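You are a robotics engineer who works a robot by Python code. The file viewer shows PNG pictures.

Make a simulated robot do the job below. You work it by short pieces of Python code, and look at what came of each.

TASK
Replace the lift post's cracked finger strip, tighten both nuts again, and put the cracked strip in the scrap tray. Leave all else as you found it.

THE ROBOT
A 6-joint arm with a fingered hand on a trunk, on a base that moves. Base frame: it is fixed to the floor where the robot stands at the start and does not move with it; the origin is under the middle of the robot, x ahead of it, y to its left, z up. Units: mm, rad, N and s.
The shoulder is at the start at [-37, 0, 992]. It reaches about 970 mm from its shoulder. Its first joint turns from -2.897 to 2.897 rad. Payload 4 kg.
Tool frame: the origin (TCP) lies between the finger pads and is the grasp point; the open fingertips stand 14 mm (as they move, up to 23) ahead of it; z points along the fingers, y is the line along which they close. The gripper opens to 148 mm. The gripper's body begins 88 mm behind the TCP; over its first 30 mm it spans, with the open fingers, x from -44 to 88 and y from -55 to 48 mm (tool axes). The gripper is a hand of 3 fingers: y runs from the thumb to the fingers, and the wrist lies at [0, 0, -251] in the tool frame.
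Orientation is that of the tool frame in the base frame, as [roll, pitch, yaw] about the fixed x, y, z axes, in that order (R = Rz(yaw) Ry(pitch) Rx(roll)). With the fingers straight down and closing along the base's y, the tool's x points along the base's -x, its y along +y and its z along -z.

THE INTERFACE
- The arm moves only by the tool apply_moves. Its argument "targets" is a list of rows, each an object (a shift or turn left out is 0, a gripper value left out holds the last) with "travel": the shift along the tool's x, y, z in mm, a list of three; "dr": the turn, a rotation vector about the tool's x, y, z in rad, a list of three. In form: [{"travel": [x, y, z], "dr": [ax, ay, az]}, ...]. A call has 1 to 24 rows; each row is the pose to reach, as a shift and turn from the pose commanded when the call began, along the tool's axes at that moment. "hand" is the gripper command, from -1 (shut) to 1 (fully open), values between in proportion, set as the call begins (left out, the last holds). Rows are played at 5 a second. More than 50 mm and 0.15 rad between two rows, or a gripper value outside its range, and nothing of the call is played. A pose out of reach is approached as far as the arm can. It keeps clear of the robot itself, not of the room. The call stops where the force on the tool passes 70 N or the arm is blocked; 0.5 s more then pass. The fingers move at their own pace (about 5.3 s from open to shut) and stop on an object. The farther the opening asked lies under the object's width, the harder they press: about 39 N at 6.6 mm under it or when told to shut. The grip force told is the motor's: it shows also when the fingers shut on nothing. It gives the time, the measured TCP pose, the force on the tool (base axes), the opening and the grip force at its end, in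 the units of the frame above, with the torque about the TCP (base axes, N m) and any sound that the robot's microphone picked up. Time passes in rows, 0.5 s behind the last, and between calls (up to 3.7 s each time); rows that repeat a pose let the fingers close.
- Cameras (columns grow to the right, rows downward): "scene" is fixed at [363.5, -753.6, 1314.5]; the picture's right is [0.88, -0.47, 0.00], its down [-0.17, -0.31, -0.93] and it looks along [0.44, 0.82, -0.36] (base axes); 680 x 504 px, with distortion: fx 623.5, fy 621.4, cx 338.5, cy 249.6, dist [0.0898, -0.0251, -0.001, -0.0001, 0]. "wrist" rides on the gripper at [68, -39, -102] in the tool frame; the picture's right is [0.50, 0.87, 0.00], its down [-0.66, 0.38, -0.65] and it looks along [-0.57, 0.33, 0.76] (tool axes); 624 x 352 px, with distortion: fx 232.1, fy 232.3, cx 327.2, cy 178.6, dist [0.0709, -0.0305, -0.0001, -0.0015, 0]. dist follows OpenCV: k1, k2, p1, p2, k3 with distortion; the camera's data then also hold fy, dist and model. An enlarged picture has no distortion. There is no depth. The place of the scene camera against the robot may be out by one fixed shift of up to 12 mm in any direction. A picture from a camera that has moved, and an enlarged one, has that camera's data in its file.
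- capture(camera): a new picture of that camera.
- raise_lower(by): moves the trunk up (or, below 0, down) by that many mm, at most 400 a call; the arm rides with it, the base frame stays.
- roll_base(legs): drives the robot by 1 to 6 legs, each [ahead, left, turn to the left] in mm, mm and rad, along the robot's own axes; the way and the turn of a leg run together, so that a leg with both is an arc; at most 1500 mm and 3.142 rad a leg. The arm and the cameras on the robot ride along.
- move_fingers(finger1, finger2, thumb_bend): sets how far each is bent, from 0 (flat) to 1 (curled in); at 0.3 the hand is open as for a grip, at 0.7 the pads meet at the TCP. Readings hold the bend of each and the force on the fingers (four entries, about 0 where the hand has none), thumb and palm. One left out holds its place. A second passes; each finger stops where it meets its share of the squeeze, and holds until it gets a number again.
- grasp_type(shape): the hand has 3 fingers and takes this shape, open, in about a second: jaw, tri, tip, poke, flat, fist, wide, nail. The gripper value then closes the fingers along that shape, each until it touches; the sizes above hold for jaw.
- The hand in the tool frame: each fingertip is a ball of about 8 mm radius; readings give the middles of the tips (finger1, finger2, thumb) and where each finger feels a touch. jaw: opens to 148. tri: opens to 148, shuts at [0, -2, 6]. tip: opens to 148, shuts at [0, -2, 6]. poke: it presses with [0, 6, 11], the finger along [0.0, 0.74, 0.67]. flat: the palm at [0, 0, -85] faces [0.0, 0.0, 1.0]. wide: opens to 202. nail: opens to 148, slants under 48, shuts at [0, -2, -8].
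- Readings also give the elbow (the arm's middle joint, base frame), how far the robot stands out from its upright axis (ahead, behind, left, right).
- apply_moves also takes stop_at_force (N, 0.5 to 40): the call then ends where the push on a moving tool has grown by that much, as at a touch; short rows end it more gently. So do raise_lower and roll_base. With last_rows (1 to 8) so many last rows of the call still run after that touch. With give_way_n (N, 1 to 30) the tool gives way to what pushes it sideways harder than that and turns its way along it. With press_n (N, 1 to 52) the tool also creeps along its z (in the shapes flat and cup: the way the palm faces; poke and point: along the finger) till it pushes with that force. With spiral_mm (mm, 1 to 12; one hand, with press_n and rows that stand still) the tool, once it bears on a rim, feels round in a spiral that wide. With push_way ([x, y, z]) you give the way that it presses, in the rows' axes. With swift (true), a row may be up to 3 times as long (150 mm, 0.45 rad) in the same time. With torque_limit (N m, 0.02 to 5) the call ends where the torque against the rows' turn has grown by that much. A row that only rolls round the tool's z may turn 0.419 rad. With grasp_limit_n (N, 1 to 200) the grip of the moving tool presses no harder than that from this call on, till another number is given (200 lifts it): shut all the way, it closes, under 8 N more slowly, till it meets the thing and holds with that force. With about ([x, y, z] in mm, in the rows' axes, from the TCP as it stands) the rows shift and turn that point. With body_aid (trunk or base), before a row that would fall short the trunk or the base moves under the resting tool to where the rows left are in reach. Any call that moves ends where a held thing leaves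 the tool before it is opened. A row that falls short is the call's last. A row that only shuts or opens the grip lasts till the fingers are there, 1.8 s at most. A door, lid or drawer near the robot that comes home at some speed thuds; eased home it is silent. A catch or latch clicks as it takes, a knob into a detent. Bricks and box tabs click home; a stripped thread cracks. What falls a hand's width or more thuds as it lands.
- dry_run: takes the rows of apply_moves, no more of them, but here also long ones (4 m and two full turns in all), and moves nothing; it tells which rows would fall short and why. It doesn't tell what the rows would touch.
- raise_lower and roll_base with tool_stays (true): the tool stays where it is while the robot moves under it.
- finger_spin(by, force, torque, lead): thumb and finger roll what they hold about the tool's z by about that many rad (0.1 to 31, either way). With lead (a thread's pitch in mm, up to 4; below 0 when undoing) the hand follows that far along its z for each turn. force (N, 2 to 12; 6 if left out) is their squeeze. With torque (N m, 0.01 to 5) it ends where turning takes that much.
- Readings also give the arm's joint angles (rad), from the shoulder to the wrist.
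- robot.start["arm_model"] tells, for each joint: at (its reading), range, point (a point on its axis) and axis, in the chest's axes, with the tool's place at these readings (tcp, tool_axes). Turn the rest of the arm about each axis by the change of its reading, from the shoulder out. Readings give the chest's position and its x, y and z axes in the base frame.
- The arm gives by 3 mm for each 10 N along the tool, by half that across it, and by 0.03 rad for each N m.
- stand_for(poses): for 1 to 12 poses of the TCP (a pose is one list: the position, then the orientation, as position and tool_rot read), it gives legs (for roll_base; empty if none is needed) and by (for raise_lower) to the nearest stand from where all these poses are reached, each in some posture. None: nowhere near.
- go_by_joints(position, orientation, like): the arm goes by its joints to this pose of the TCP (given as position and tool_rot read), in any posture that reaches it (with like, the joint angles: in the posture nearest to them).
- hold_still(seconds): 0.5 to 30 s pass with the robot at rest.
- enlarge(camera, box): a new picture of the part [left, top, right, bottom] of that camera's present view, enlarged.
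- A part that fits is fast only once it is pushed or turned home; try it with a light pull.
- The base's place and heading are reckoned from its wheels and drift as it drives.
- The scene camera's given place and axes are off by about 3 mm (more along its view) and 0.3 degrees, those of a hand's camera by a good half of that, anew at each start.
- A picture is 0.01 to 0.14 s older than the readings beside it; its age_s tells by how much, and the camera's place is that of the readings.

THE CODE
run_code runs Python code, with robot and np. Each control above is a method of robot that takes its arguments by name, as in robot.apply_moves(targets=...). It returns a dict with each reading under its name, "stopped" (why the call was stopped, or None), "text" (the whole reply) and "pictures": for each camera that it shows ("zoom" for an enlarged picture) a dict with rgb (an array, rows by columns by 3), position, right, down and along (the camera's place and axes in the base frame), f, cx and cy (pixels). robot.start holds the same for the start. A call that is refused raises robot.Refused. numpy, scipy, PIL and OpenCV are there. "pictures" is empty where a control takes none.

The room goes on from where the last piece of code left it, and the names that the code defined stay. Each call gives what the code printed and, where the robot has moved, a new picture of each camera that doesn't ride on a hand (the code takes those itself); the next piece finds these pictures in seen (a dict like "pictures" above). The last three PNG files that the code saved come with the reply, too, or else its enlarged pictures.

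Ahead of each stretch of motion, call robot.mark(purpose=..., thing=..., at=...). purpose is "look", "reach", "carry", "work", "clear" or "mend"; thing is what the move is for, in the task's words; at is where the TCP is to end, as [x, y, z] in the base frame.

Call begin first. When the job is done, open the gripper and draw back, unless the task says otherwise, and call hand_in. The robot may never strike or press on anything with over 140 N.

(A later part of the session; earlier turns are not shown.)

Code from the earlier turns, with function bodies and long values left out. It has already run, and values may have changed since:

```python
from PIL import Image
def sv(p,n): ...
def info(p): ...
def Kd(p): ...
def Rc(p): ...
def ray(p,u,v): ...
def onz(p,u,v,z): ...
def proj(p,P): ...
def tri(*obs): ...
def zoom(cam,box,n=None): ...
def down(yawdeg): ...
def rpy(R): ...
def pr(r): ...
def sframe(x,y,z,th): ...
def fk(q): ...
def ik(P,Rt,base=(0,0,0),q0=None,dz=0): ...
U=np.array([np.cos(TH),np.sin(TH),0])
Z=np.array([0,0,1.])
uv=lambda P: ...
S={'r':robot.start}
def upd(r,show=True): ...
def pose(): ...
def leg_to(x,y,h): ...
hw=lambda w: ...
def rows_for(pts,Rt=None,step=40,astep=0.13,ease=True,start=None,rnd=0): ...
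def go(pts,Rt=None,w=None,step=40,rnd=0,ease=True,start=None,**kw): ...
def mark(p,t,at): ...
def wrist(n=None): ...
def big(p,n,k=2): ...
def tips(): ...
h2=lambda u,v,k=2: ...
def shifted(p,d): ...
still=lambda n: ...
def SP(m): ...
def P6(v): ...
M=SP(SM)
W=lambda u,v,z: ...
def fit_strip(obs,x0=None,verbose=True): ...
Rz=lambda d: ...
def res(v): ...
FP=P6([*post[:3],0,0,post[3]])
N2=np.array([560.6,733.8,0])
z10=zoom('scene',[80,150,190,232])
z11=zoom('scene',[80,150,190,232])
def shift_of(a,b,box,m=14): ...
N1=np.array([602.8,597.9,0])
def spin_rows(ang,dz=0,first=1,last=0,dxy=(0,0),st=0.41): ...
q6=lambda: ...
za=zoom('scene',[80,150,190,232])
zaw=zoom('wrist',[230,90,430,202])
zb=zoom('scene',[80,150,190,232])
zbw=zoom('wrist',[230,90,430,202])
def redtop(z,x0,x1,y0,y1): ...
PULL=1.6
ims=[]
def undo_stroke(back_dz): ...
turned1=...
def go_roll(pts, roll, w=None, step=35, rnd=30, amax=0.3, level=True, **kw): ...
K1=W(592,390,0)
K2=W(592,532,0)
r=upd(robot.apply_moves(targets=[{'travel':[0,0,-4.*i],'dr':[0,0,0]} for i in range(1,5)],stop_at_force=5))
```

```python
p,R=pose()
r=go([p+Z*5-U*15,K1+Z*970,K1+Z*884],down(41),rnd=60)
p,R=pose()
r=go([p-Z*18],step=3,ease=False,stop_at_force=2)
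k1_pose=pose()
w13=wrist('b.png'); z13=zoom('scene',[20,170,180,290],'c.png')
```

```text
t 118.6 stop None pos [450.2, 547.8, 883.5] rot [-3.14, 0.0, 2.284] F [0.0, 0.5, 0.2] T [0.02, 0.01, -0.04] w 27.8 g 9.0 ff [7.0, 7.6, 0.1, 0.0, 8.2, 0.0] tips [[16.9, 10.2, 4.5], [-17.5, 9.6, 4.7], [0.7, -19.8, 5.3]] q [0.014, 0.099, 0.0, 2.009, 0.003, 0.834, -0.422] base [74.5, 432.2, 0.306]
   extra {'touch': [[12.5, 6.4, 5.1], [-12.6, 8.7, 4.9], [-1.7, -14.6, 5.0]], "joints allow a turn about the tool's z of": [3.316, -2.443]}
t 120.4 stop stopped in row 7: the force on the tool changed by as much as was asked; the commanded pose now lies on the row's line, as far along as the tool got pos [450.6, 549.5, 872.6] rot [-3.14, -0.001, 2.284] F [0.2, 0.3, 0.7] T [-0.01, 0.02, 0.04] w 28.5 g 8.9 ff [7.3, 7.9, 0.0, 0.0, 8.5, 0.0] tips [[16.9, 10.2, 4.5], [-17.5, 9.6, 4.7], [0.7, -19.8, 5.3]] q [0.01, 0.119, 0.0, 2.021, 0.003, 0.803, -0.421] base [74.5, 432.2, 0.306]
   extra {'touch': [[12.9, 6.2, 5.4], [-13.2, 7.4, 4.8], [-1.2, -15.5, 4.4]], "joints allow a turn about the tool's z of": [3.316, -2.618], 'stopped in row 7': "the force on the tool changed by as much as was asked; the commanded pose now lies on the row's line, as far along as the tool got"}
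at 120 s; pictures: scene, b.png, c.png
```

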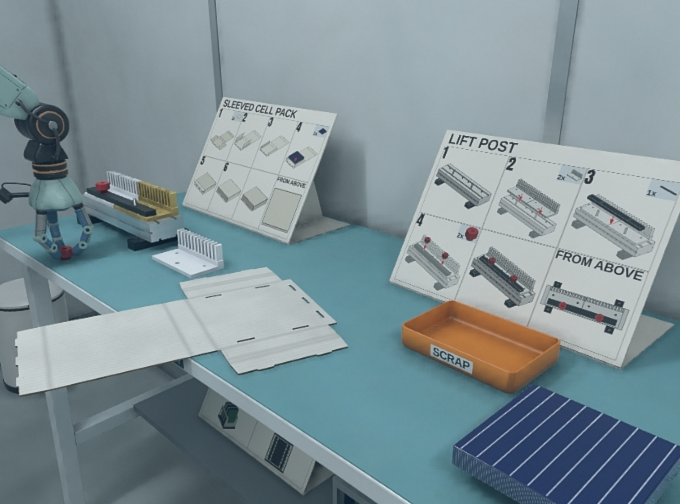

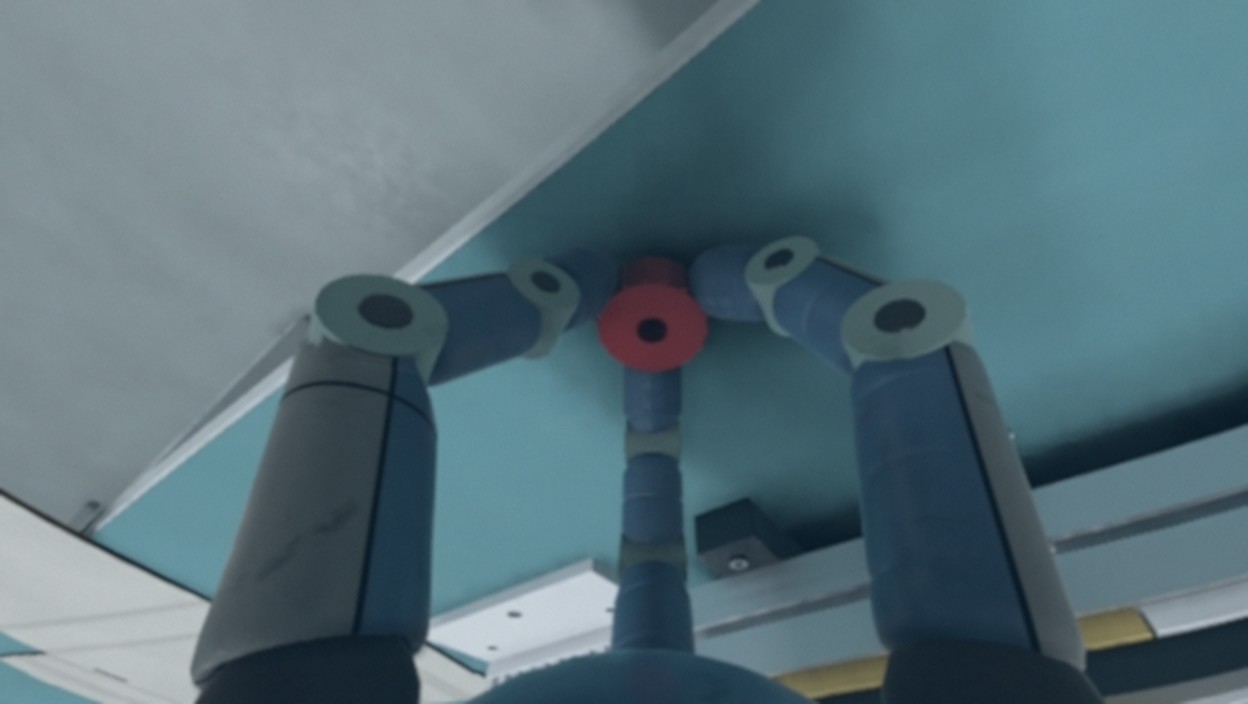

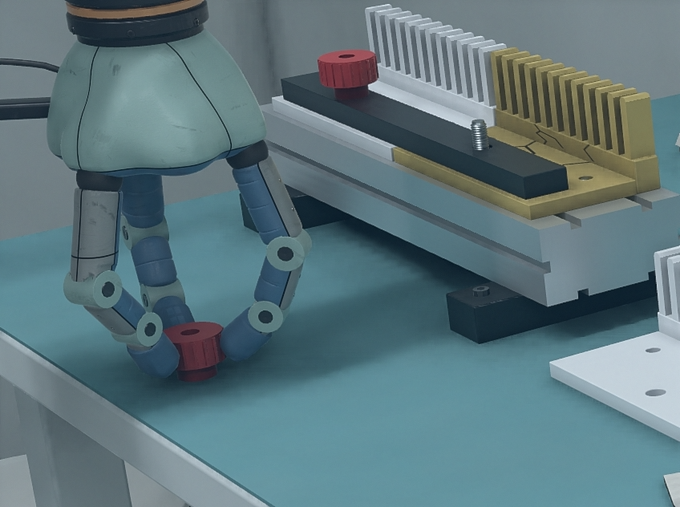

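```python
p,R=pose()
mark('clear','near nut',p+Z*40)
r=upd(robot.apply_moves(targets=still(1),hand=hw(42)))
k1w=zoom('wrist',[230,90,430,202])
mark('reach','far nut',N2+Z*952)
r=go([p+Z*100,N2+Z*1000-U*30,N2+Z*980],down(-114),rnd=60)
w14=wrist('a.png'); z14w=zoom('wrist',[170,0,490,180]); big(z14w,'b.png'); z14=zoom('scene',[40,140,200,275],'c.png')
```

```text
t 121.6 stop None pos [450.6, 549.5, 872.5] rot [-3.14, 0.0, 2.284] F [0.2, 0.9, -0.1] T [-0.04, 0.0, -0.01] w 42.8 g 0.2 ff [0.1, 0.0, 0.0, 0.0, 0.0, 0.0] tips [[25.5, 13.6, 6.3], [-24.8, 13.3, 6.1], [-0.5, -27.6, 5.0]] q [0.01, 0.119, 0.0, 2.021, 0.003, 0.803, -0.421] base [74.5, 432.2, 0.306]
   extra {'mean force': [-0.15, -0.14, 0.41], "joints allow a turn about the tool's z of": [3.316, -2.618]}
t 126.9 stop None pos [560.2, 734.1, 978.9] rot [3.138, -0.004, -0.415] F [0.2, 0.4, -0.6] T [0.01, -0.01, 0.04] w 42.6 g 0.0 ff [0.0, 0.1, 0.1, 0.0, 0.0, 0.0] tips [[25.5, 13.6, 6.3], [-24.8, 13.3, 6.1], [0.5, -29.4, 5.5]] q [-0.258, 0.464, 0.0, 1.124, -0.059, 1.36, 2.559] base [74.5, 432.2, 0.306]
   extra {"joints allow a turn about the tool's z of": [0.349, -5.585]}
at 127 s; pictures: scene, a.png, b.png, c.png
```

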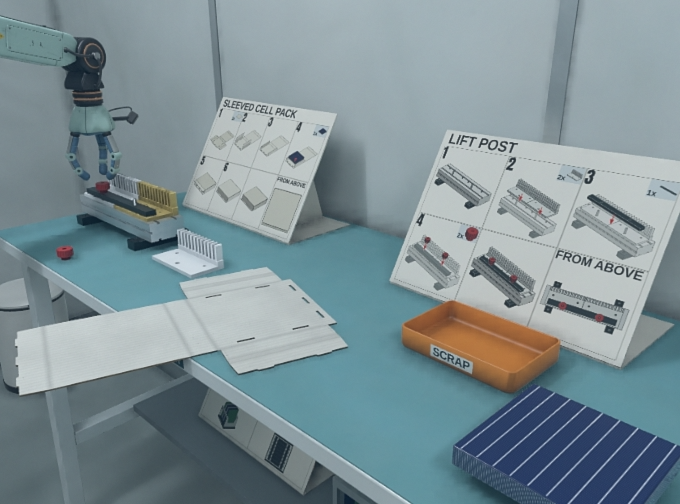

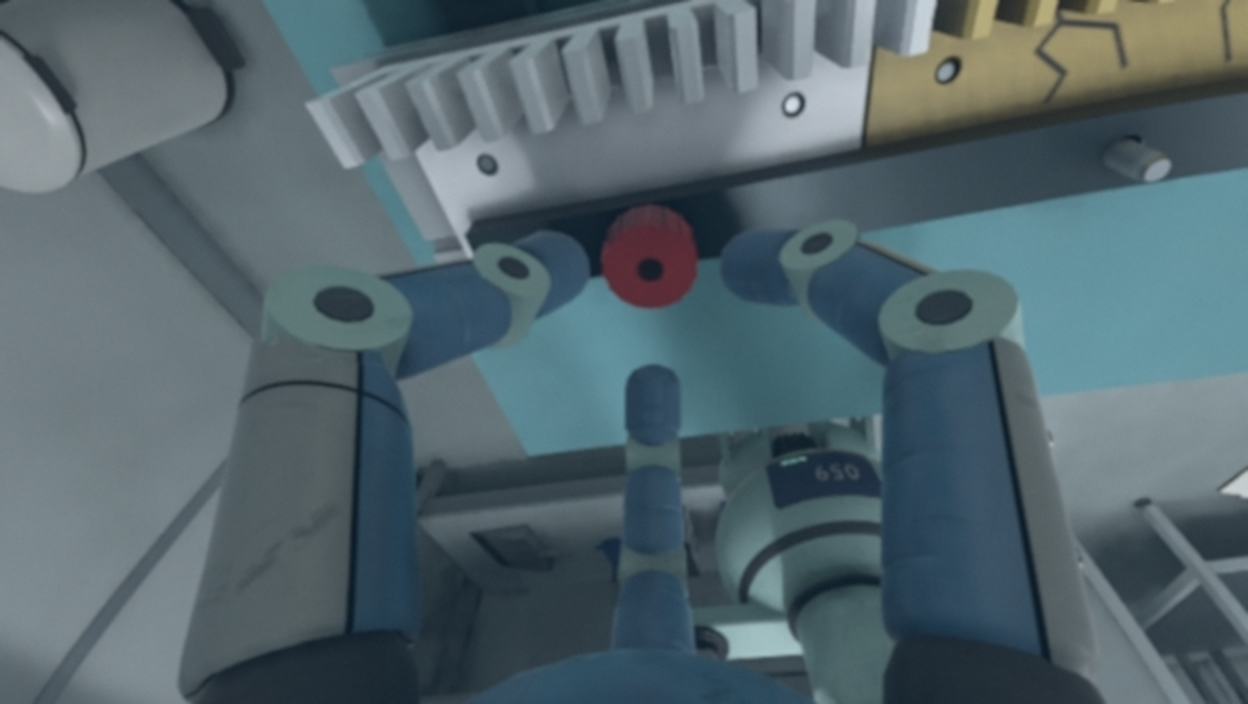

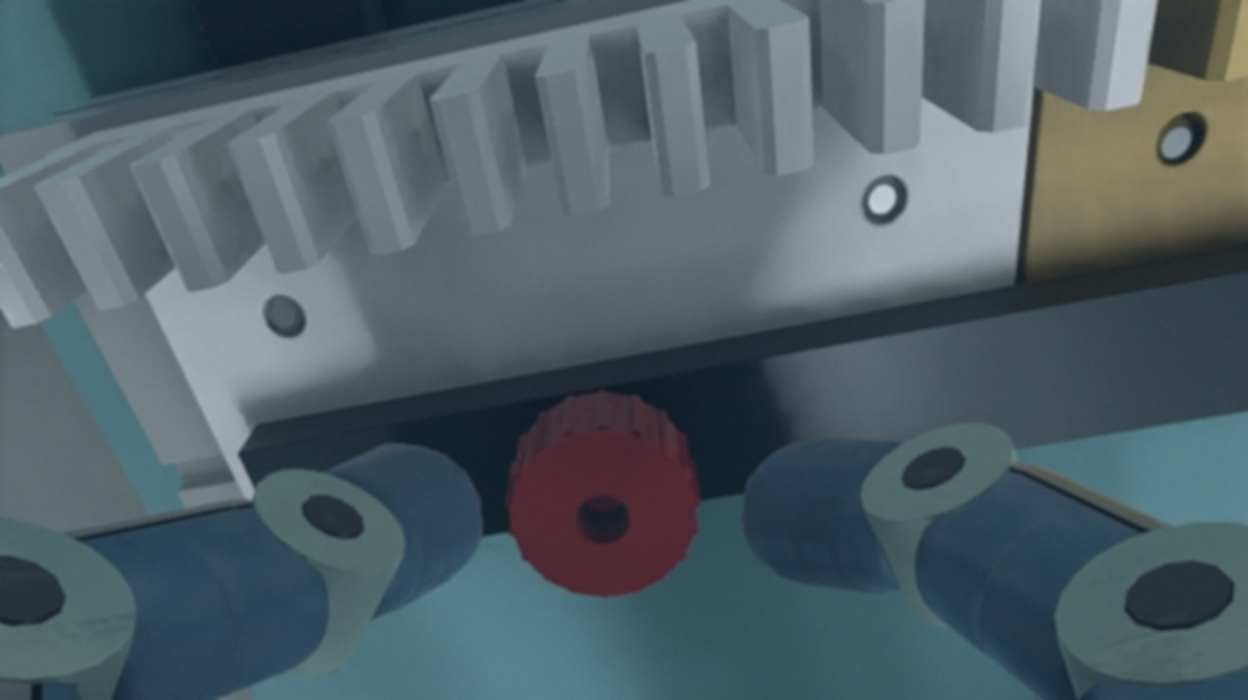

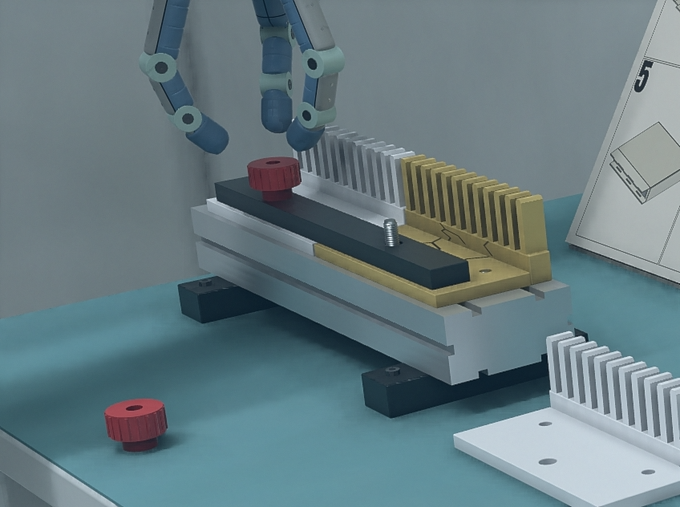

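```python
n=onz(z14w,*h2(603,519),951.8); print(n,onz(w14,*h2(1157,169),944.5))
for q in [(285,316),(885,200),(1182,138)]: print(onz(z14w,*h2(*q),918.2))
print([FP(M['h1']-[142,0,0]),FP(M['h2']-[142,0,0]),FP(M['h1'])])
N2=np.r_[(n[:2]+N2[:2])/2,0]; print(N2)
r=go([N2+Z*952],down(-114-12),step=12)
z15w=zoom('wrist',[230,90,430,202]); big(z15w,'a.png')
z15=zoom('scene',[60,140,170,222])
mark('work','far nut',N2+Z*959)
r=upd(robot.apply_moves(targets=spin_rows(-0.1,0,st=0.035,first=2),hand=-1,grasp_limit_n=16))
z16w=zoom('wrist',[230,90,430,202]); big(z16w,'b.png')
```

```text
[562.39 736.11 951.8 ] [604.23 597.09 944.5 ]
[576.46 792.16 918.2 ]
[604.96 695.57 918.2 ]
[618.22 652.92 918.2 ]
[array([573.74, 789.9 , 918.3 ]), array([602.98, 694.97, 918.3 ]), array([615.54, 654.19, 918.3 ])]
[561.5  734.95   0.  ]
t 127.8 stop None pos [558.9, 734.1, 951.0] rot [-3.137, 0.002, -0.63] F [-0.5, -0.9, -0.3] T [-0.04, -0.02, -0.04] w 42.6 g 0.2 ff [0.1, 0.0, 0.0, 0.0, 0.0, 0.0] tips [[25.5, 13.6, 6.3], [-24.8, 13.3, 6.1], [0.5, -29.4, 5.5]] q [-0.251, 0.475, 0.0, 1.183, -0.047, 1.286, 2.766] base [74.5, 432.2, 0.306]
   extra {"joints allow a turn about the tool's z of": [0.175, -5.76]}
t 130.0 stop None pos [561.0, 735.3, 950.7] rot [3.141, 0.002, -0.533] F [-1.1, 1.4, 0.9] T [0.05, 0.0, -0.04] w 24.4 g 11.2 ff [9.0, 12.0, 0.0, 0.1, 12.2, 0.1] tips [[17.1, 10.9, 4.8], [-16.6, 9.1, 5.4], [-0.4, -21.0, 6.4]] q [-0.251, 0.482, 0.0, 1.169, -0.049, 1.297, 2.672] base [74.5, 432.2, 0.308]
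   extra {'touch': [[12.3, 7.8, 4.6], [-12.2, 5.3, 5.6], [0.9, -15.8, 6.3]], "joints allow a turn about the tool's z of": [0.349, -5.585]}
at 130 s; pictures: scene, a.png, b.png
```

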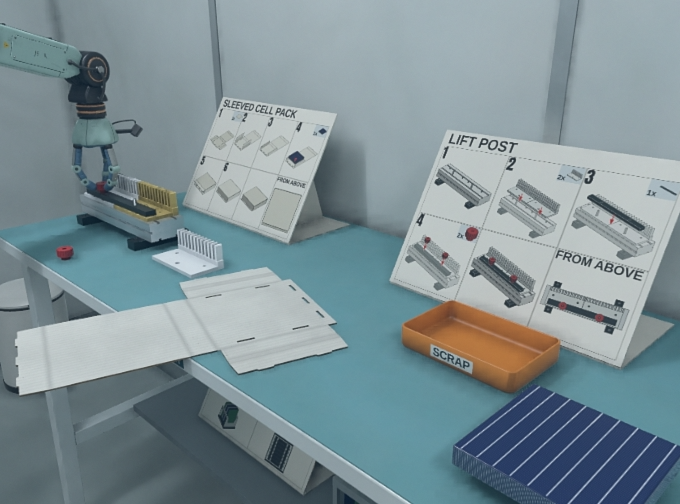

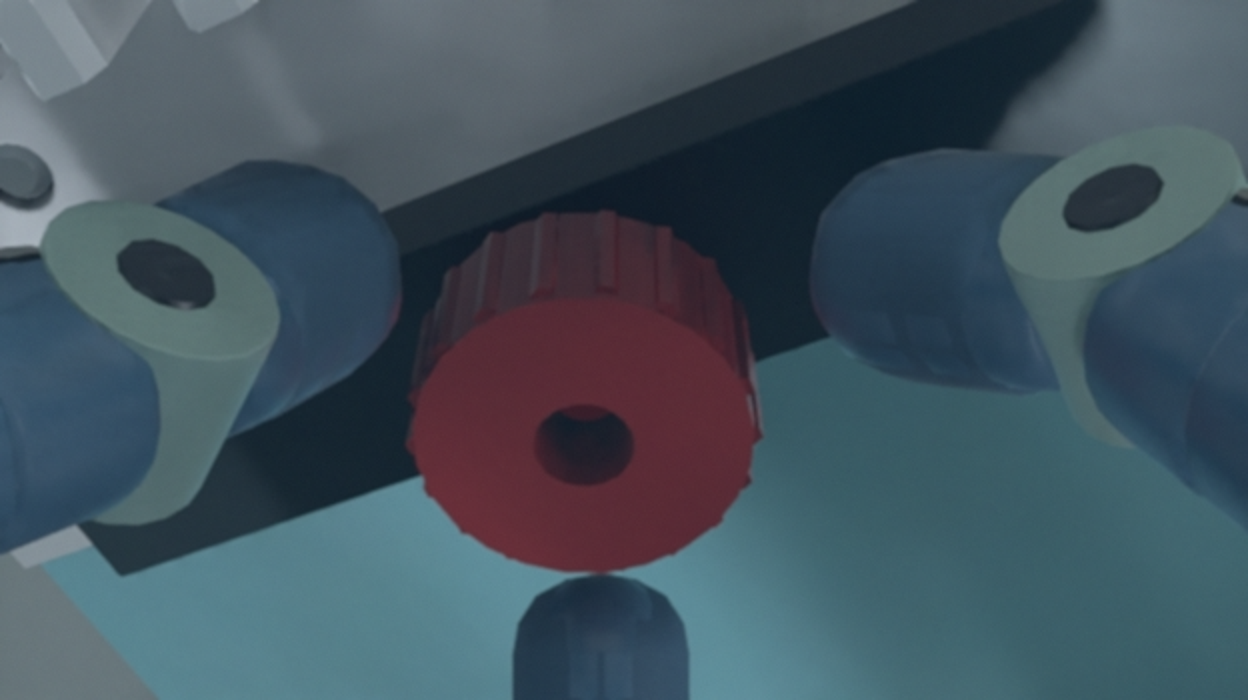

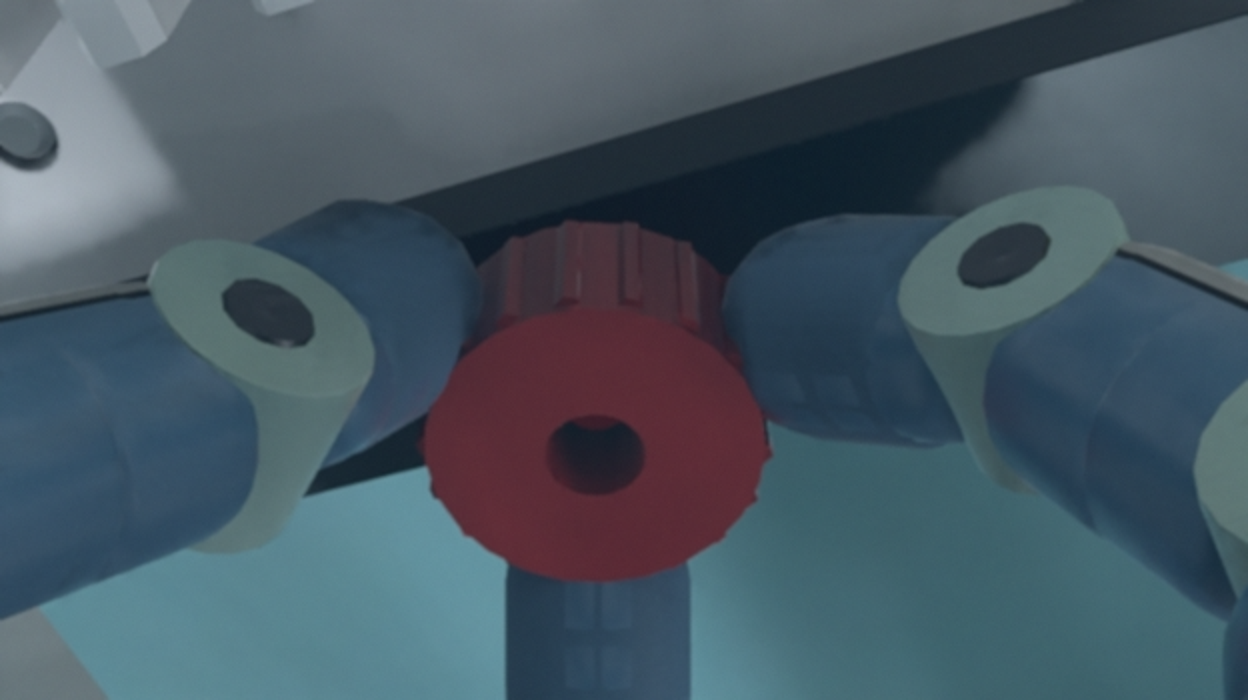

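```python
ims=[]; turned2=5.6
r=upd(robot.apply_moves(targets=spin_rows(-5.5,-1.6,first=0,last=0),grasp_limit_n=10))
z=zoom('scene',[60,140,170,222]); ims.append(z['rgb'][170:390,150:380]); print(redtop(z15,240,300,200,360),redtop(z,240,300,200,360),shift_of(z15,z,(500,430,640,490)))
for i in range(5):
    pull=PULL if i>=2 else 0
    upd(robot.apply_moves(targets=spin_rows(5.6,PULL if i>=3 else 0),hand=hw(38)),False)
    r=upd(robot.apply_moves(targets=spin_rows(-5.6,-1.12-pull,last=3 if pull else 0),hand=-1,grasp_limit_n=9),False); turned2+=5.6
    z=zoom('scene',[60,140,170,222]); ims.append(z['rgb'][170:390,150:380])
    print(r['time_s'],r['stopped'],r['position'],r['contact_force'],r.get('mean force'),r['torque'],redtop(z,240,300,200,360),shift_of(z15,z,(500,430,640,490)))
    if r['stopped'] or (pull and r['mean force'][2]>-0.9): break
Image.fromarray(np.hstack(ims)).save('a.png')
```

```text
t 133.2 stop None pos [560.8, 736.0, 952.7] rot [3.141, 0.007, -1.31] F [0.8, 2.9, -1.7] T [0.04, -0.05, -0.05] w 24.9 g 9.5 ff [7.4, 9.2, 0.1, 0.0, 11.8, 0.1] tips [[17.1, 10.3, 4.7], [-16.9, 8.7, 5.9], [-0.4, -21.0, 6.4]] q [-0.253, 0.478, 0.0, 1.171, -0.045, 1.297, -2.838] base [74.5, 432.2, 0.306]
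   extra {'touch': [[11.3, 6.9, 5.7], [-12.3, 5.7, 5.8], [0.4, -16.1, 6.0]], "joints allow a turn about the tool's z of": [5.76, -0.175]}
(258, 327) (266, 323) (array([-0.25,  0.  ]), 1.0)
141.6 None [561.1, 735.3, 953.2] [-2.0, 1.7, 0.3] None [-0.02, -0.01, -0.02] (263, 320) (array([-0.25,  0.  ]), 1.0)
150.0 None [561.7, 735.6, 955.1] [-2.7, 1.3, -0.8] None [0.04, -0.01, -0.06] (261, 317) (array([-0.25,  0.  ]), 1.0)
158.6 None [561.1, 735.3, 956.0] [0.1, 2.8, -3.3] [1.37, 2.52, -2.28] [0.03, 0.02, 0.0] (257, 314) (array([-0.25,  0.  ]), 1.0)
167.3 None [561.2, 734.8, 957.7] [-1.8, 0.5, 0.1] [-0.9, 0.93, 0.39] [0.03, 0.05, 0.01] (252, 310) (array([-0.25,  0.  ]), 1.0)
at 167 s; pictures: scene, a.png
```

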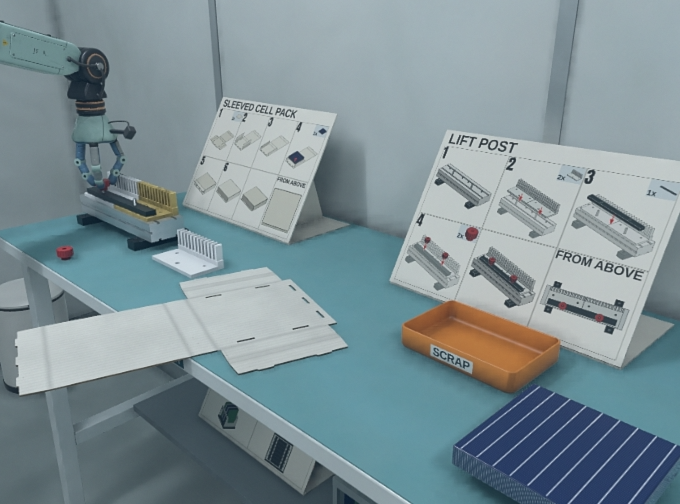

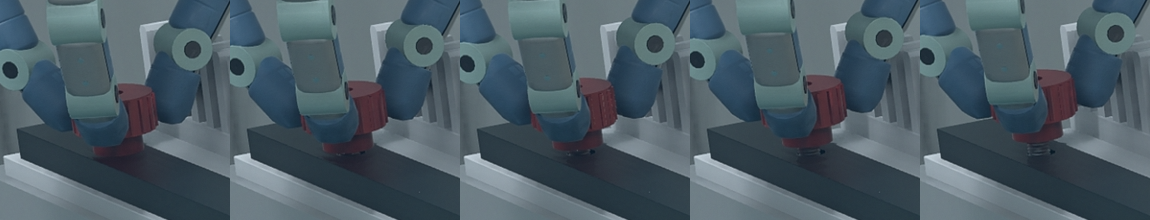

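```python
nut2free_pose=pose()
mark('carry','far nut',K2+Z*872)
r=upd(robot.apply_moves(targets=[{'travel':[0,0,-3.5*i],'dr':[0,0,0]} for i in range(1,6)],stop_at_force=4))
z17=zoom('scene',[60,140,170,222],'a.png')
if not r['stopped'] and r['gripper_width']>20:
    p,R=pose()
    r=go([p+Z*5-U*15,K2+Z*970,K2+Z*882],down(55),rnd=60)
    p,R=pose()
    r=go([p-Z*16],step=3,ease=False,stop_at_force=2)
    k2_pose=pose()
    w18=wrist('b.png'); z18=zoom('scene',[0,170,160,290],'c.png')
```

```text
t 168.7 stop None pos [560.3, 734.2, 976.2] rot [-3.141, 0.004, -1.317] F [0.5, 0.2, 0.4] T [-0.01, 0.03, 0.0] w 27.4 g 6.6 ff [5.8, 6.5, 0.0, 0.0, 4.6, 0.1] tips [[17.2, 10.1, 5.7], [-17.6, 9.5, 6.0], [0.0, -21.2, 5.8]] q [-0.253, 0.468, 0.0, 1.124, -0.047, 1.354, -2.829] base [74.5, 432.2, 0.306]
   extra {'touch': [[11.9, 6.9, 4.2], [-11.9, 7.0, 5.9], [0.4, -16.2, 5.2]], "joints allow a turn about the tool's z of": [5.76, -0.175]}
t 173.9 stop None pos [407.7, 685.0, 882.0] rot [-3.136, -0.001, 2.536] F [-0.5, 0.3, 0.0] T [0.02, -0.01, -0.04] w 25.8 g 6.3 ff [5.3, 6.5, 0.1, 0.0, 4.4, 0.1] tips [[17.2, 10.1, 5.7], [-16.6, 9.4, 6.1], [0.2, -22.1, 6.2]] q [-0.335, 0.162, 0.0, 1.929, -0.086, 0.866, -0.274] base [74.5, 432.2, 0.306]
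   extra {'touch': [[11.5, 7.2, 6.3], [-12.0, 6.6, 5.4], [0.1, -16.9, 6.5]], "joints allow a turn about the tool's z of": [3.142, -2.618]}
t 175.6 stop stopped in row 6: the force on the tool changed by as much as was asked; the commanded pose now lies on the row's line, as far along as the tool got pos [409.3, 684.6, 872.4] rot [-3.138, 0.0, 2.538] F [0.1, 0.3, 1.5] T [0.01, 0.0, -0.02] w 26.0 g 7.0 ff [6.3, 6.6, 0.0, 0.0, 4.9, 0.0] tips [[17.2, 10.2, 6.0], [-17.1, 9.1, 6.3], [0.2, -22.1, 6.2]] q [-0.333, 0.178, 0.0, 1.941, -0.087, 0.838, -0.274] base [74.5, 432.2, 0.306]
   extra {'touch': [[11.6, 7.4, 6.6], [-11.9, 6.5, 5.8], [-0.2, -16.3, 6.0]], "joints allow a turn about the tool's z of": [3.142, -2.618], 'stopped in row 6': "the force on the tool changed by as much as was asked; the commanded pose now lies on the row's line, as far along as the tool got"}
at 176 s; pictures: scene, a.png, b.png, c.png
```

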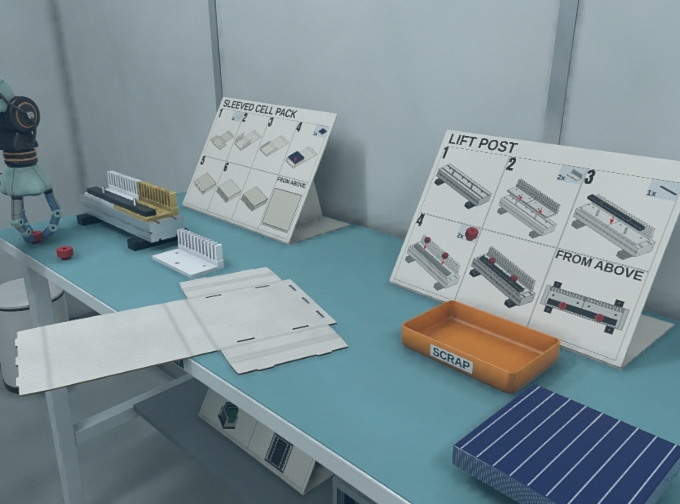

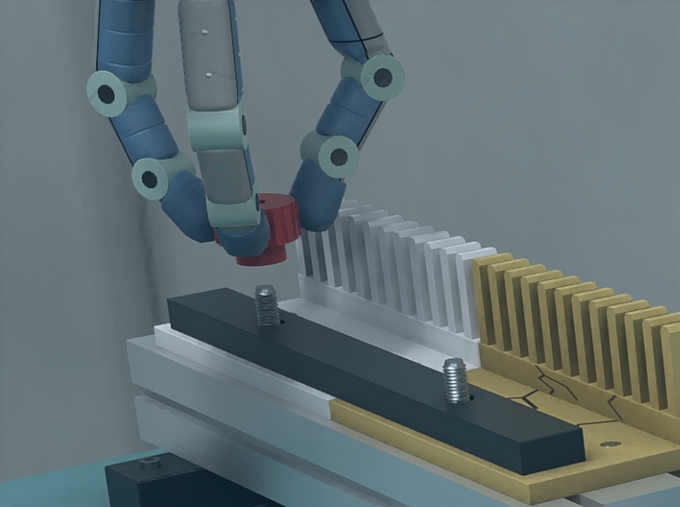

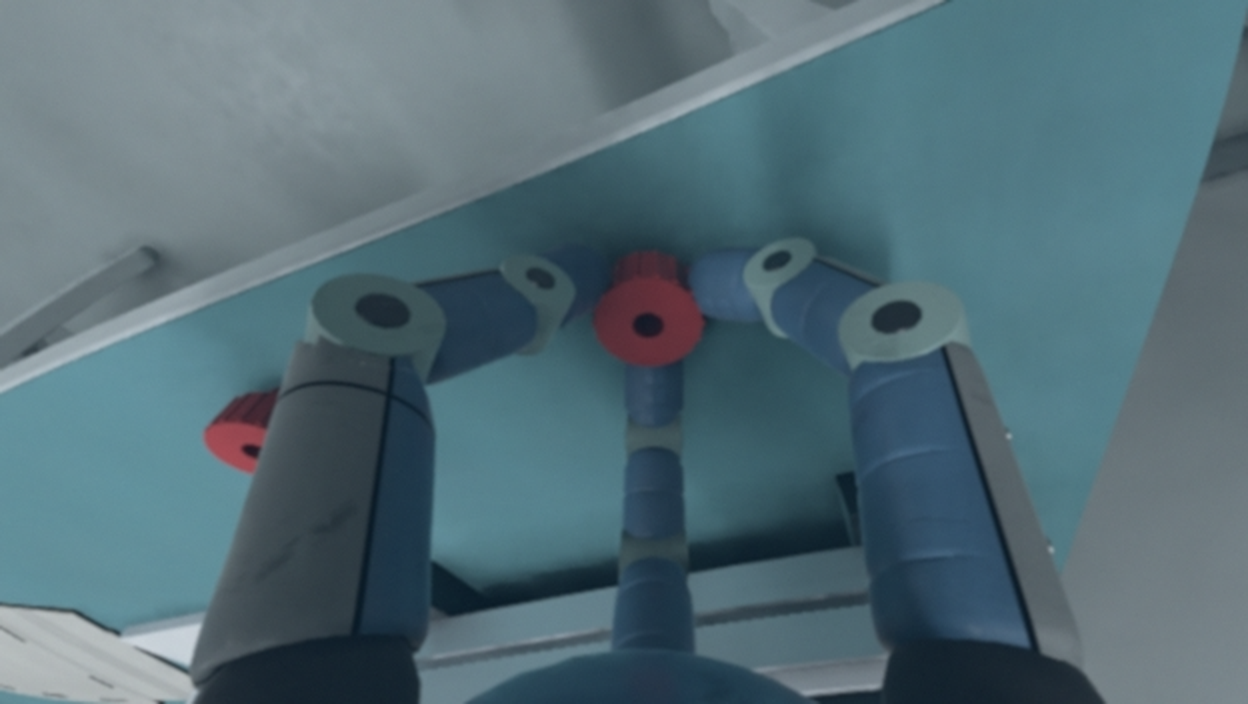

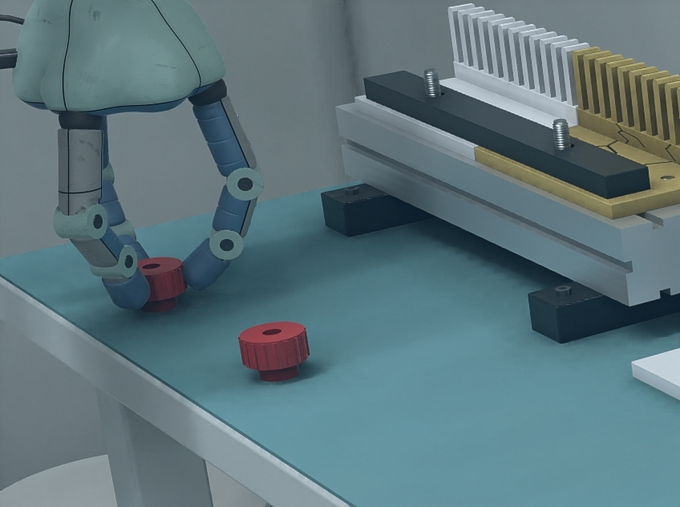

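```python
p,R=pose()
mark('clear','far nut',p+Z*40)
r=upd(robot.apply_moves(targets=still(1),hand=hw(42)))
k2w=zoom('wrist',[230,90,430,202])
N2=np.array([561.2,735.3,0])
aP=(N1-N2)/np.linalg.norm(N1-N2); bP=np.cross(Z,aP); yawP=np.degrees(np.arctan2(bP[1],bP[0])); print(np.linalg.norm(N1-N2),yawP)
BC=(N1+N2)/2+0.7*bP
mark('reach','clamp bar',BC+5*bP+Z*932)
r=go([p+Z*90,BC+Z*985-U*30,BC+5*bP+Z*955],down(yawP),w=60,rnd=50)
w19=wrist('a.png'); z19w=zoom('wrist',[170,0,490,230]); big(z19w,'b.png'); z19=zoom('scene',[65,145,195,242],'c.png')
```

```text
t 176.6 stop None pos [409.3, 684.5, 872.2] rot [-3.138, 0.0, 2.538] F [-0.4, 0.5, 0.1] T [0.02, 0.01, 0.01] w 43.0 g 0.0 ff [0.0, 0.0, 0.1, 0.0, 0.0, 0.0] tips [[24.9, 14.0, 5.4], [-24.7, 13.7, 5.8], [-0.4, -29.8, 6.3]] q [-0.333, 0.178, 0.0, 1.941, -0.087, 0.836, -0.274] base [74.5, 432.2, 0.306]
   extra {'mean force': [0.16, 0.31, 0.18], "joints allow a turn about the tool's z of": [3.142, -2.618]}
143.55946503104553 16.844509443252587
t 178.9 stop None pos [585.2, 666.0, 954.7] rot [3.139, -0.006, 1.861] F [0.1, -0.1, -0.5] T [-0.02, -0.01, 0.01] w 59.7 g 0.1 ff [0.1, 0.0, 0.0, 0.1, 0.0, 0.1] tips [[32.3, 18.4, 6.3], [-33.1, 19.0, 6.7], [-0.3, -37.9, 5.9]] q [-0.12, 0.442, 0.0, 1.225, -0.019, 1.274, 0.14] base [74.5, 432.2, 0.306]
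   extra {"joints allow a turn about the tool's z of": [2.793, -3.142]}
at 179 s; pictures: scene, a.png, b.png, c.png
```

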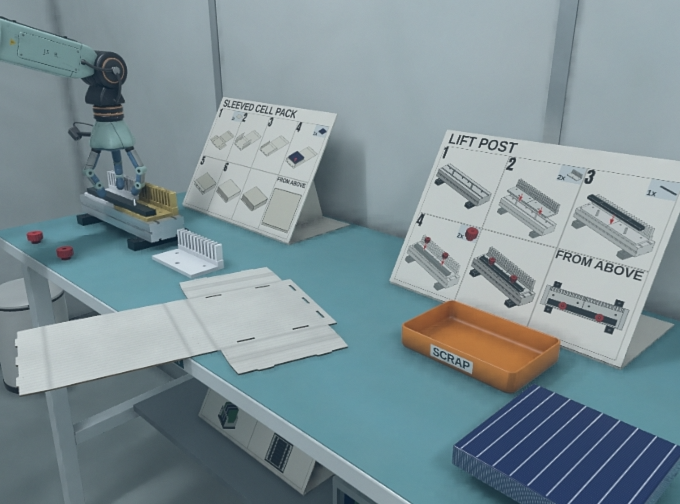

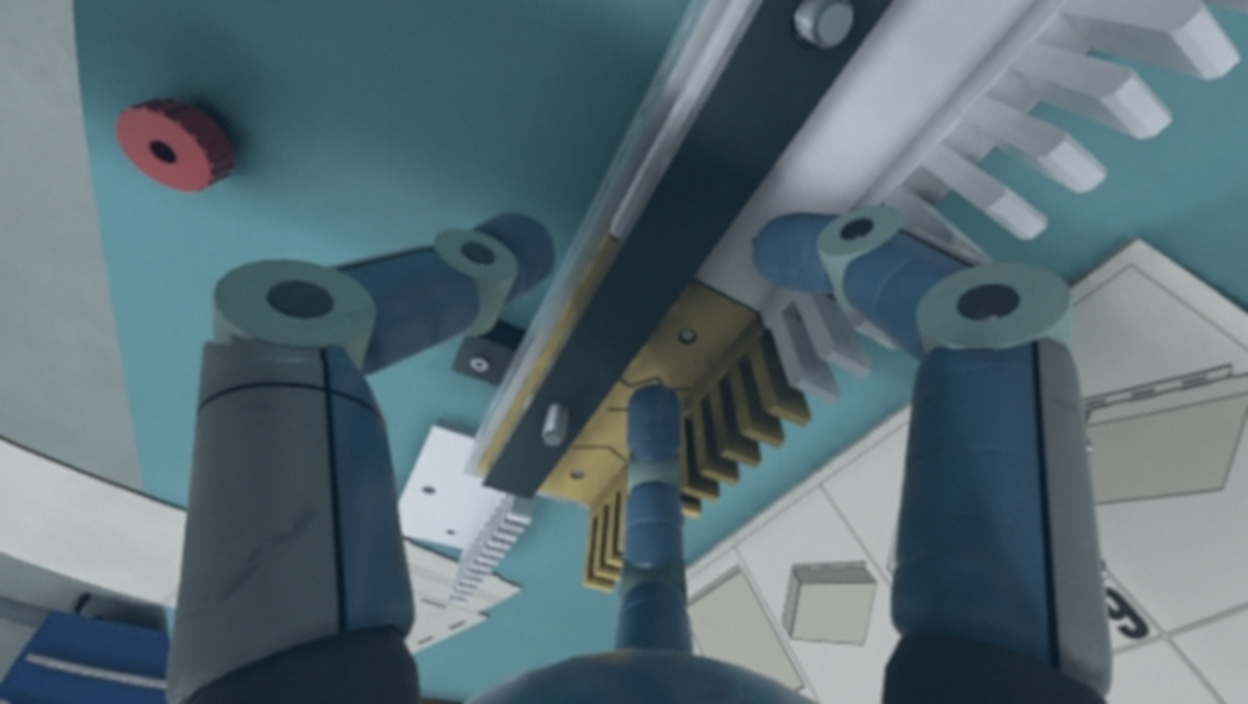

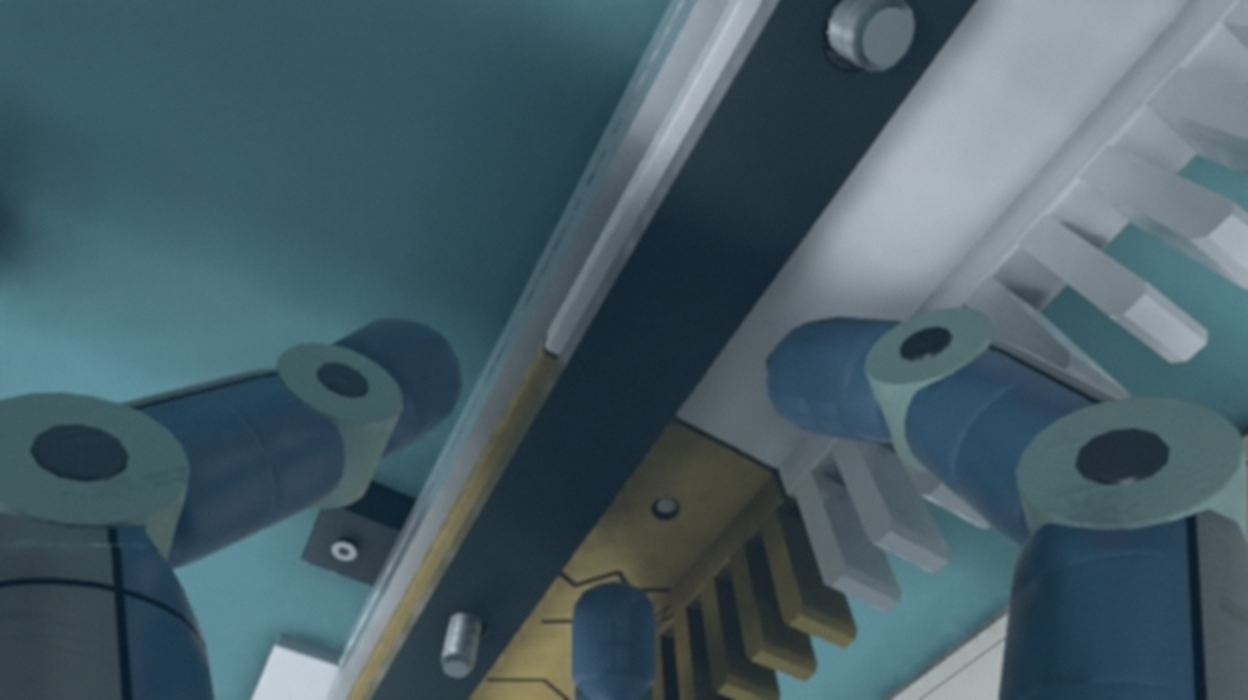

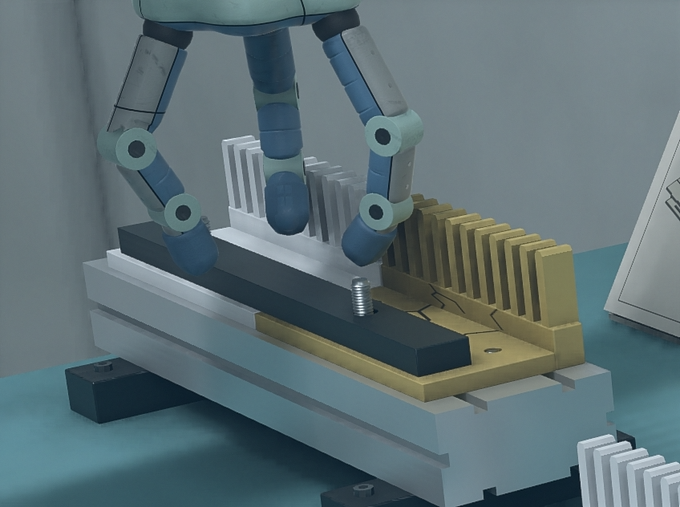

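```python
def intool(P):
    p,R=pose(); return R.T@(P-p)
s2=onz(z19w,*h2(888,36),944.5); s1=onz(z19w,*h2(457,666),944.5); print(s1,s2,intool(s1),intool(s2))
for q in [(780,0),(560,372),(978,0),(676,418)]: print(intool(onz(z19w,*h2(*q),930.6)))
G=BC+5*bP
r=go([G+Z*945,G+Z*928],down(yawP),step=3,ease=False,stop_at_force=2)
z20w=zoom('wrist',[170,0,490,260]); big(z20w,'a.png'); z20=zoom('scene',[65,145,195,242],'b.png')
```

```text
[599.51 600.8  944.5 ] [559.8  737.37 944.5 ] [-66.63  -4.98   9.79] [75.59 -3.94 10.64]
[ 72.09 -15.43  24.49]
[  6.52 -16.06  24.1 ]
[85.8   8.4  24.64]
[ 9.05  8.46 24.18]
t 181.4 stop stopped in row 10: the force on the tool changed by as much as was asked; the commanded pose now lies on the row's line, as far along as the tool got pos [588.7, 667.4, 933.8] rot [-3.138, 0.003, 1.861] F [-0.9, 0.1, 0.9] T [0.02, -0.07, -0.01] w 60.1 g 0.1 ff [0.0, 0.7, 0.0, 0.0, 0.1, 0.0] tips [[32.3, 18.4, 6.3], [-33.1, 19.0, 6.7], [-0.3, -37.9, 5.9]] q [-0.124, 0.468, 0.0, 1.243, -0.028, 1.236, 0.145] base [74.5, 432.2, 0.306]
   extra {'touch': [None, [-33.2, 18.8, 15.2], None], "joints allow a turn about the tool's z of": [2.793, -3.142], 'stopped in row 10': "the force on the tool changed by as much as was asked; the commanded pose now lies on the row's line, as far along as the tool got"}
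at 181 s; pictures: scene, a.png, b.png
```

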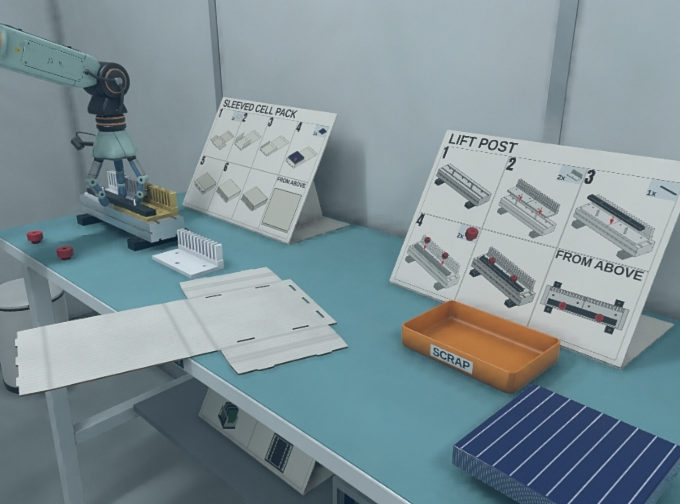

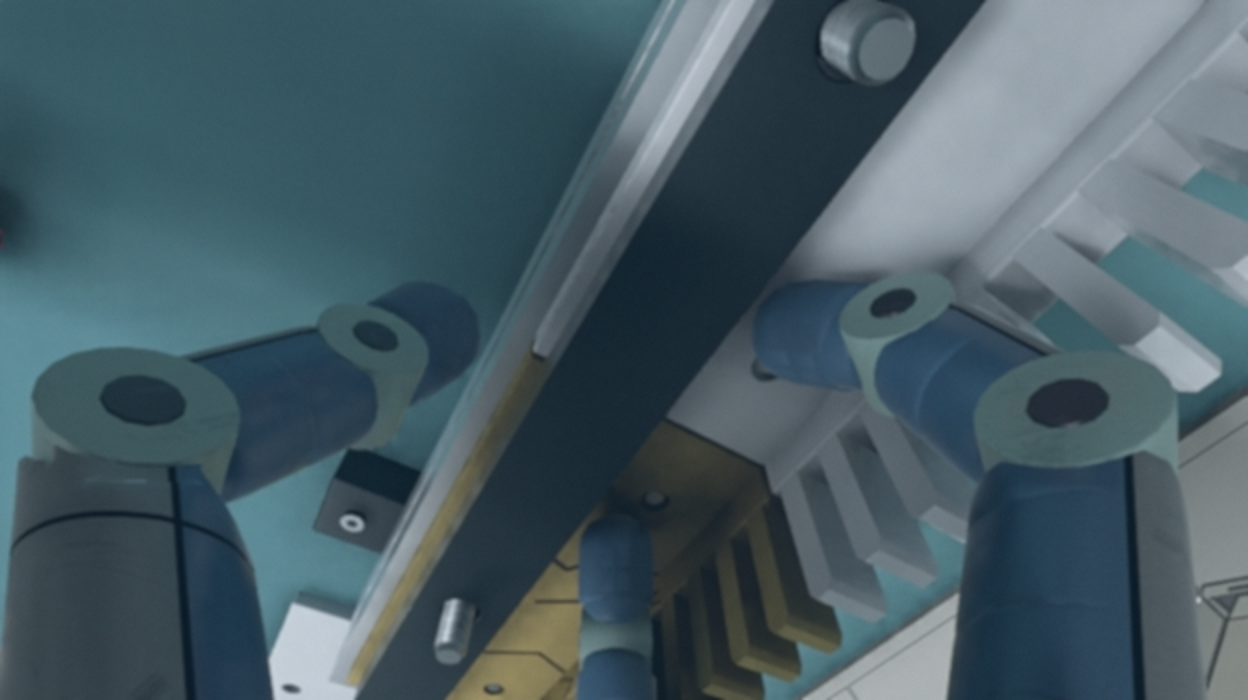

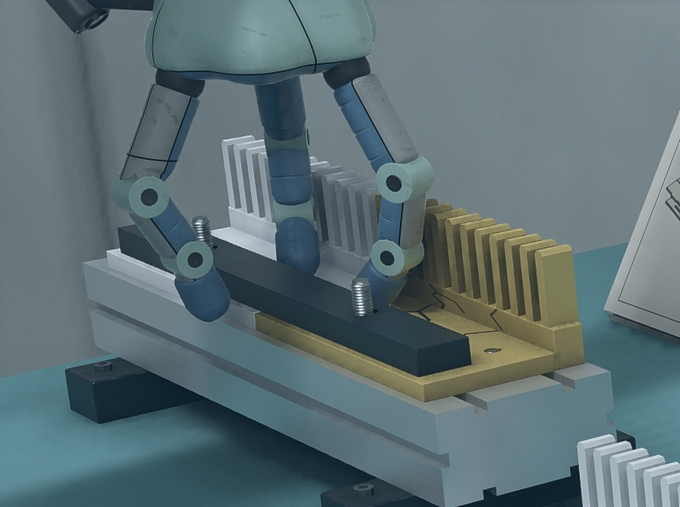

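```python
s2=onz(z20w,*h2(886,47),944.5); s1=onz(z20w,*h2(450,654),944.5); print(s1,s2,intool(s1),intool(s2))
print(tri((z19w,*h2(457,666)),(z20w,*h2(450,654)),(w14,*h2(1157,169))))
r=upd(robot.apply_moves(targets=still(4),hand=-1,grasp_limit_n=18))
barw0=wrist(); z21w=zoom('wrist',[170,0,490,260]); big(z21w,'a.png'); z21=zoom('scene',[65,145,195,242],'b.png'); bar_pose0=pose()
```

```text
[600.52 597.38 944.5 ] [559.46 737.46 944.5 ] [-70.51  -8.75 -10.46] [ 75.47  -8.01 -10.9 ]
(array([603.15, 593.7 , 940.38]), [1.8, 1.1, 0.7])
t 184.3 stop None pos [589.2, 668.1, 933.5] rot [-3.138, 0.003, 1.861] F [1.2, 0.8, 0.0] T [-0.06, 0.02, 0.02] w 28.1 g 18.4 ff [12.4, 10.6, 0.0, 0.0, 21.5, 0.0] tips [[7.7, 10.2, 2.0], [-9.8, 9.5, 0.7], [-0.3, -24.6, 6.7]] q [-0.124, 0.469, 0.0, 1.237, -0.026, 1.237, 0.145] base [74.5, 432.2, 0.306]
   extra {'mean force': [0.59, 0.77, 0.66], 'touch': [[6.8, 5.6, 4.1], [-8.0, 5.2, 4.5], [0.3, -18.9, 5.8]], "joints allow a turn about the tool's z of": [2.793, -3.142]}
at 184 s; pictures: scene, a.png, b.png
```

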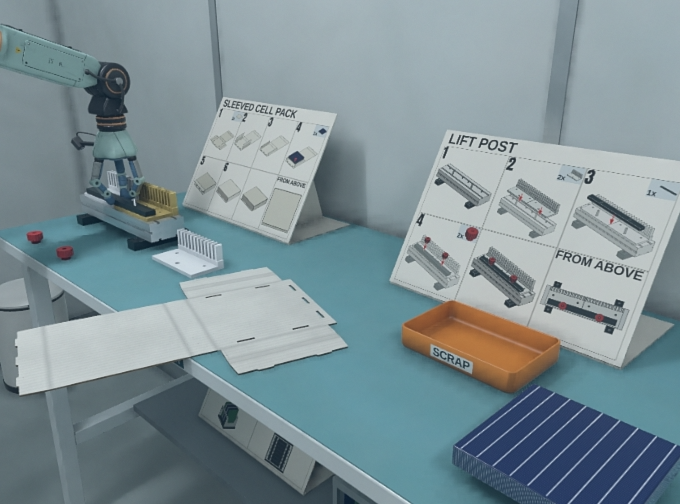

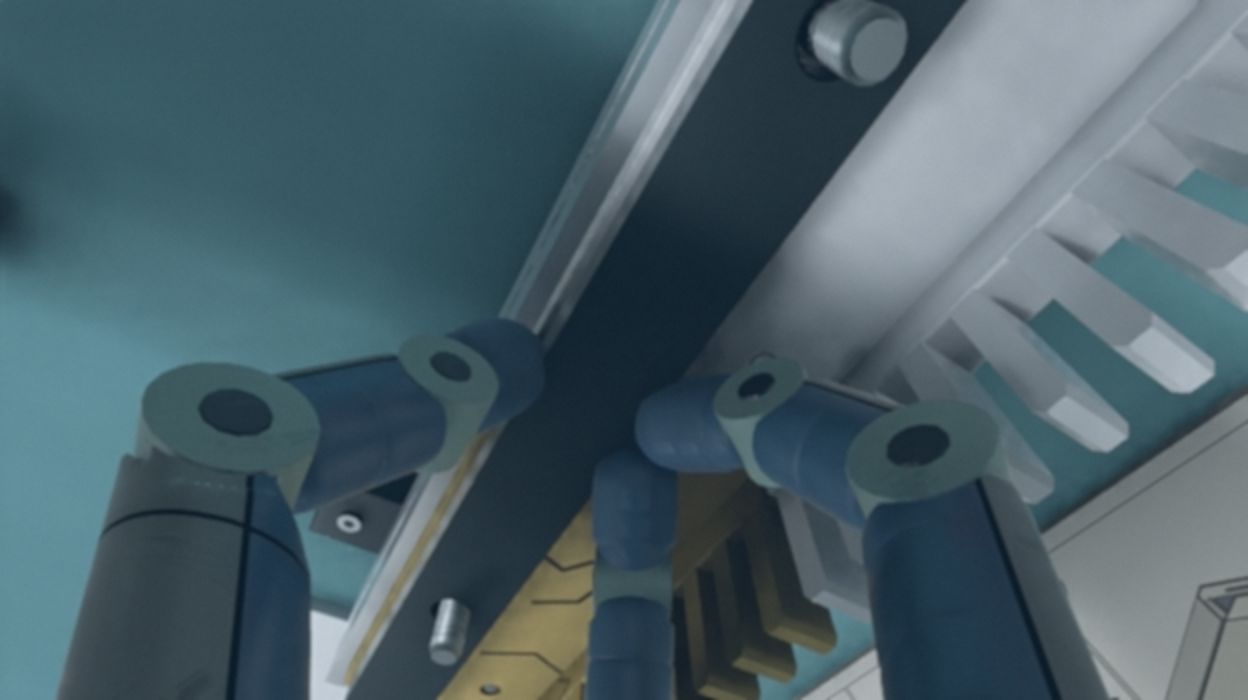

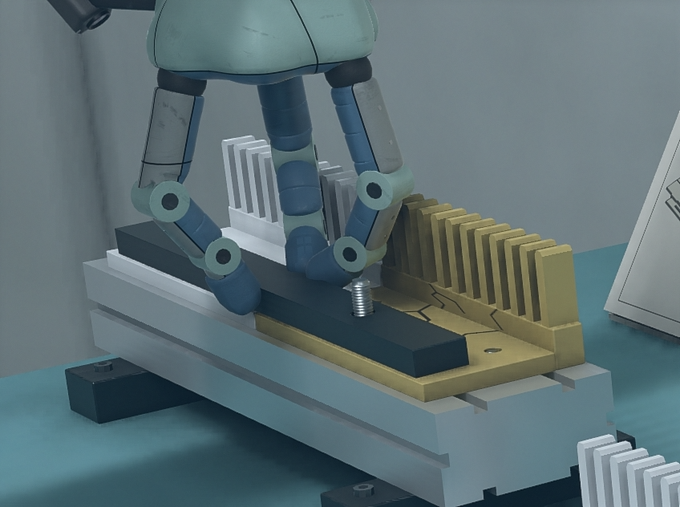

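```python
print(S['r']['bend'])
mark('mend','clamp bar',pose()[0])
r=upd(robot.move_fingers(finger1=0.615,finger2=0.615)); print(r['bend'])
z22w=zoom('wrist',[170,0,490,260]); big(z22w,'a.png'); z22=zoom('scene',[65,145,195,242],'b.png')
```

```text
[0.7, 0.7, 0.61]
t 185.4 stop None pos [586.9, 667.9, 934.3] rot [-3.139, -0.001, 1.86] F [-1.5, 0.3, 0.6] T [-0.03, -0.02, 0.01] w 32.0 g 0.5 ff [0.0, 0.0, 0.1, 0.0, 0.8, 0.0] tips [[19.7, 17.8, 0.5], [-21.2, 17.1, -0.7], [-0.3, -24.6, 6.7]] q [-0.124, 0.469, 0.0, 1.239, -0.026, 1.237, 0.145] base [74.5, 432.2, 0.306]
   extra {'mean force': [0.49, 0.17, 0.42], 'touch': [None, None, [0.1, -17.3, 6.0]]}
[0.62, 0.62, 0.61]
at 185 s; pictures: scene, a.png, b.png
```

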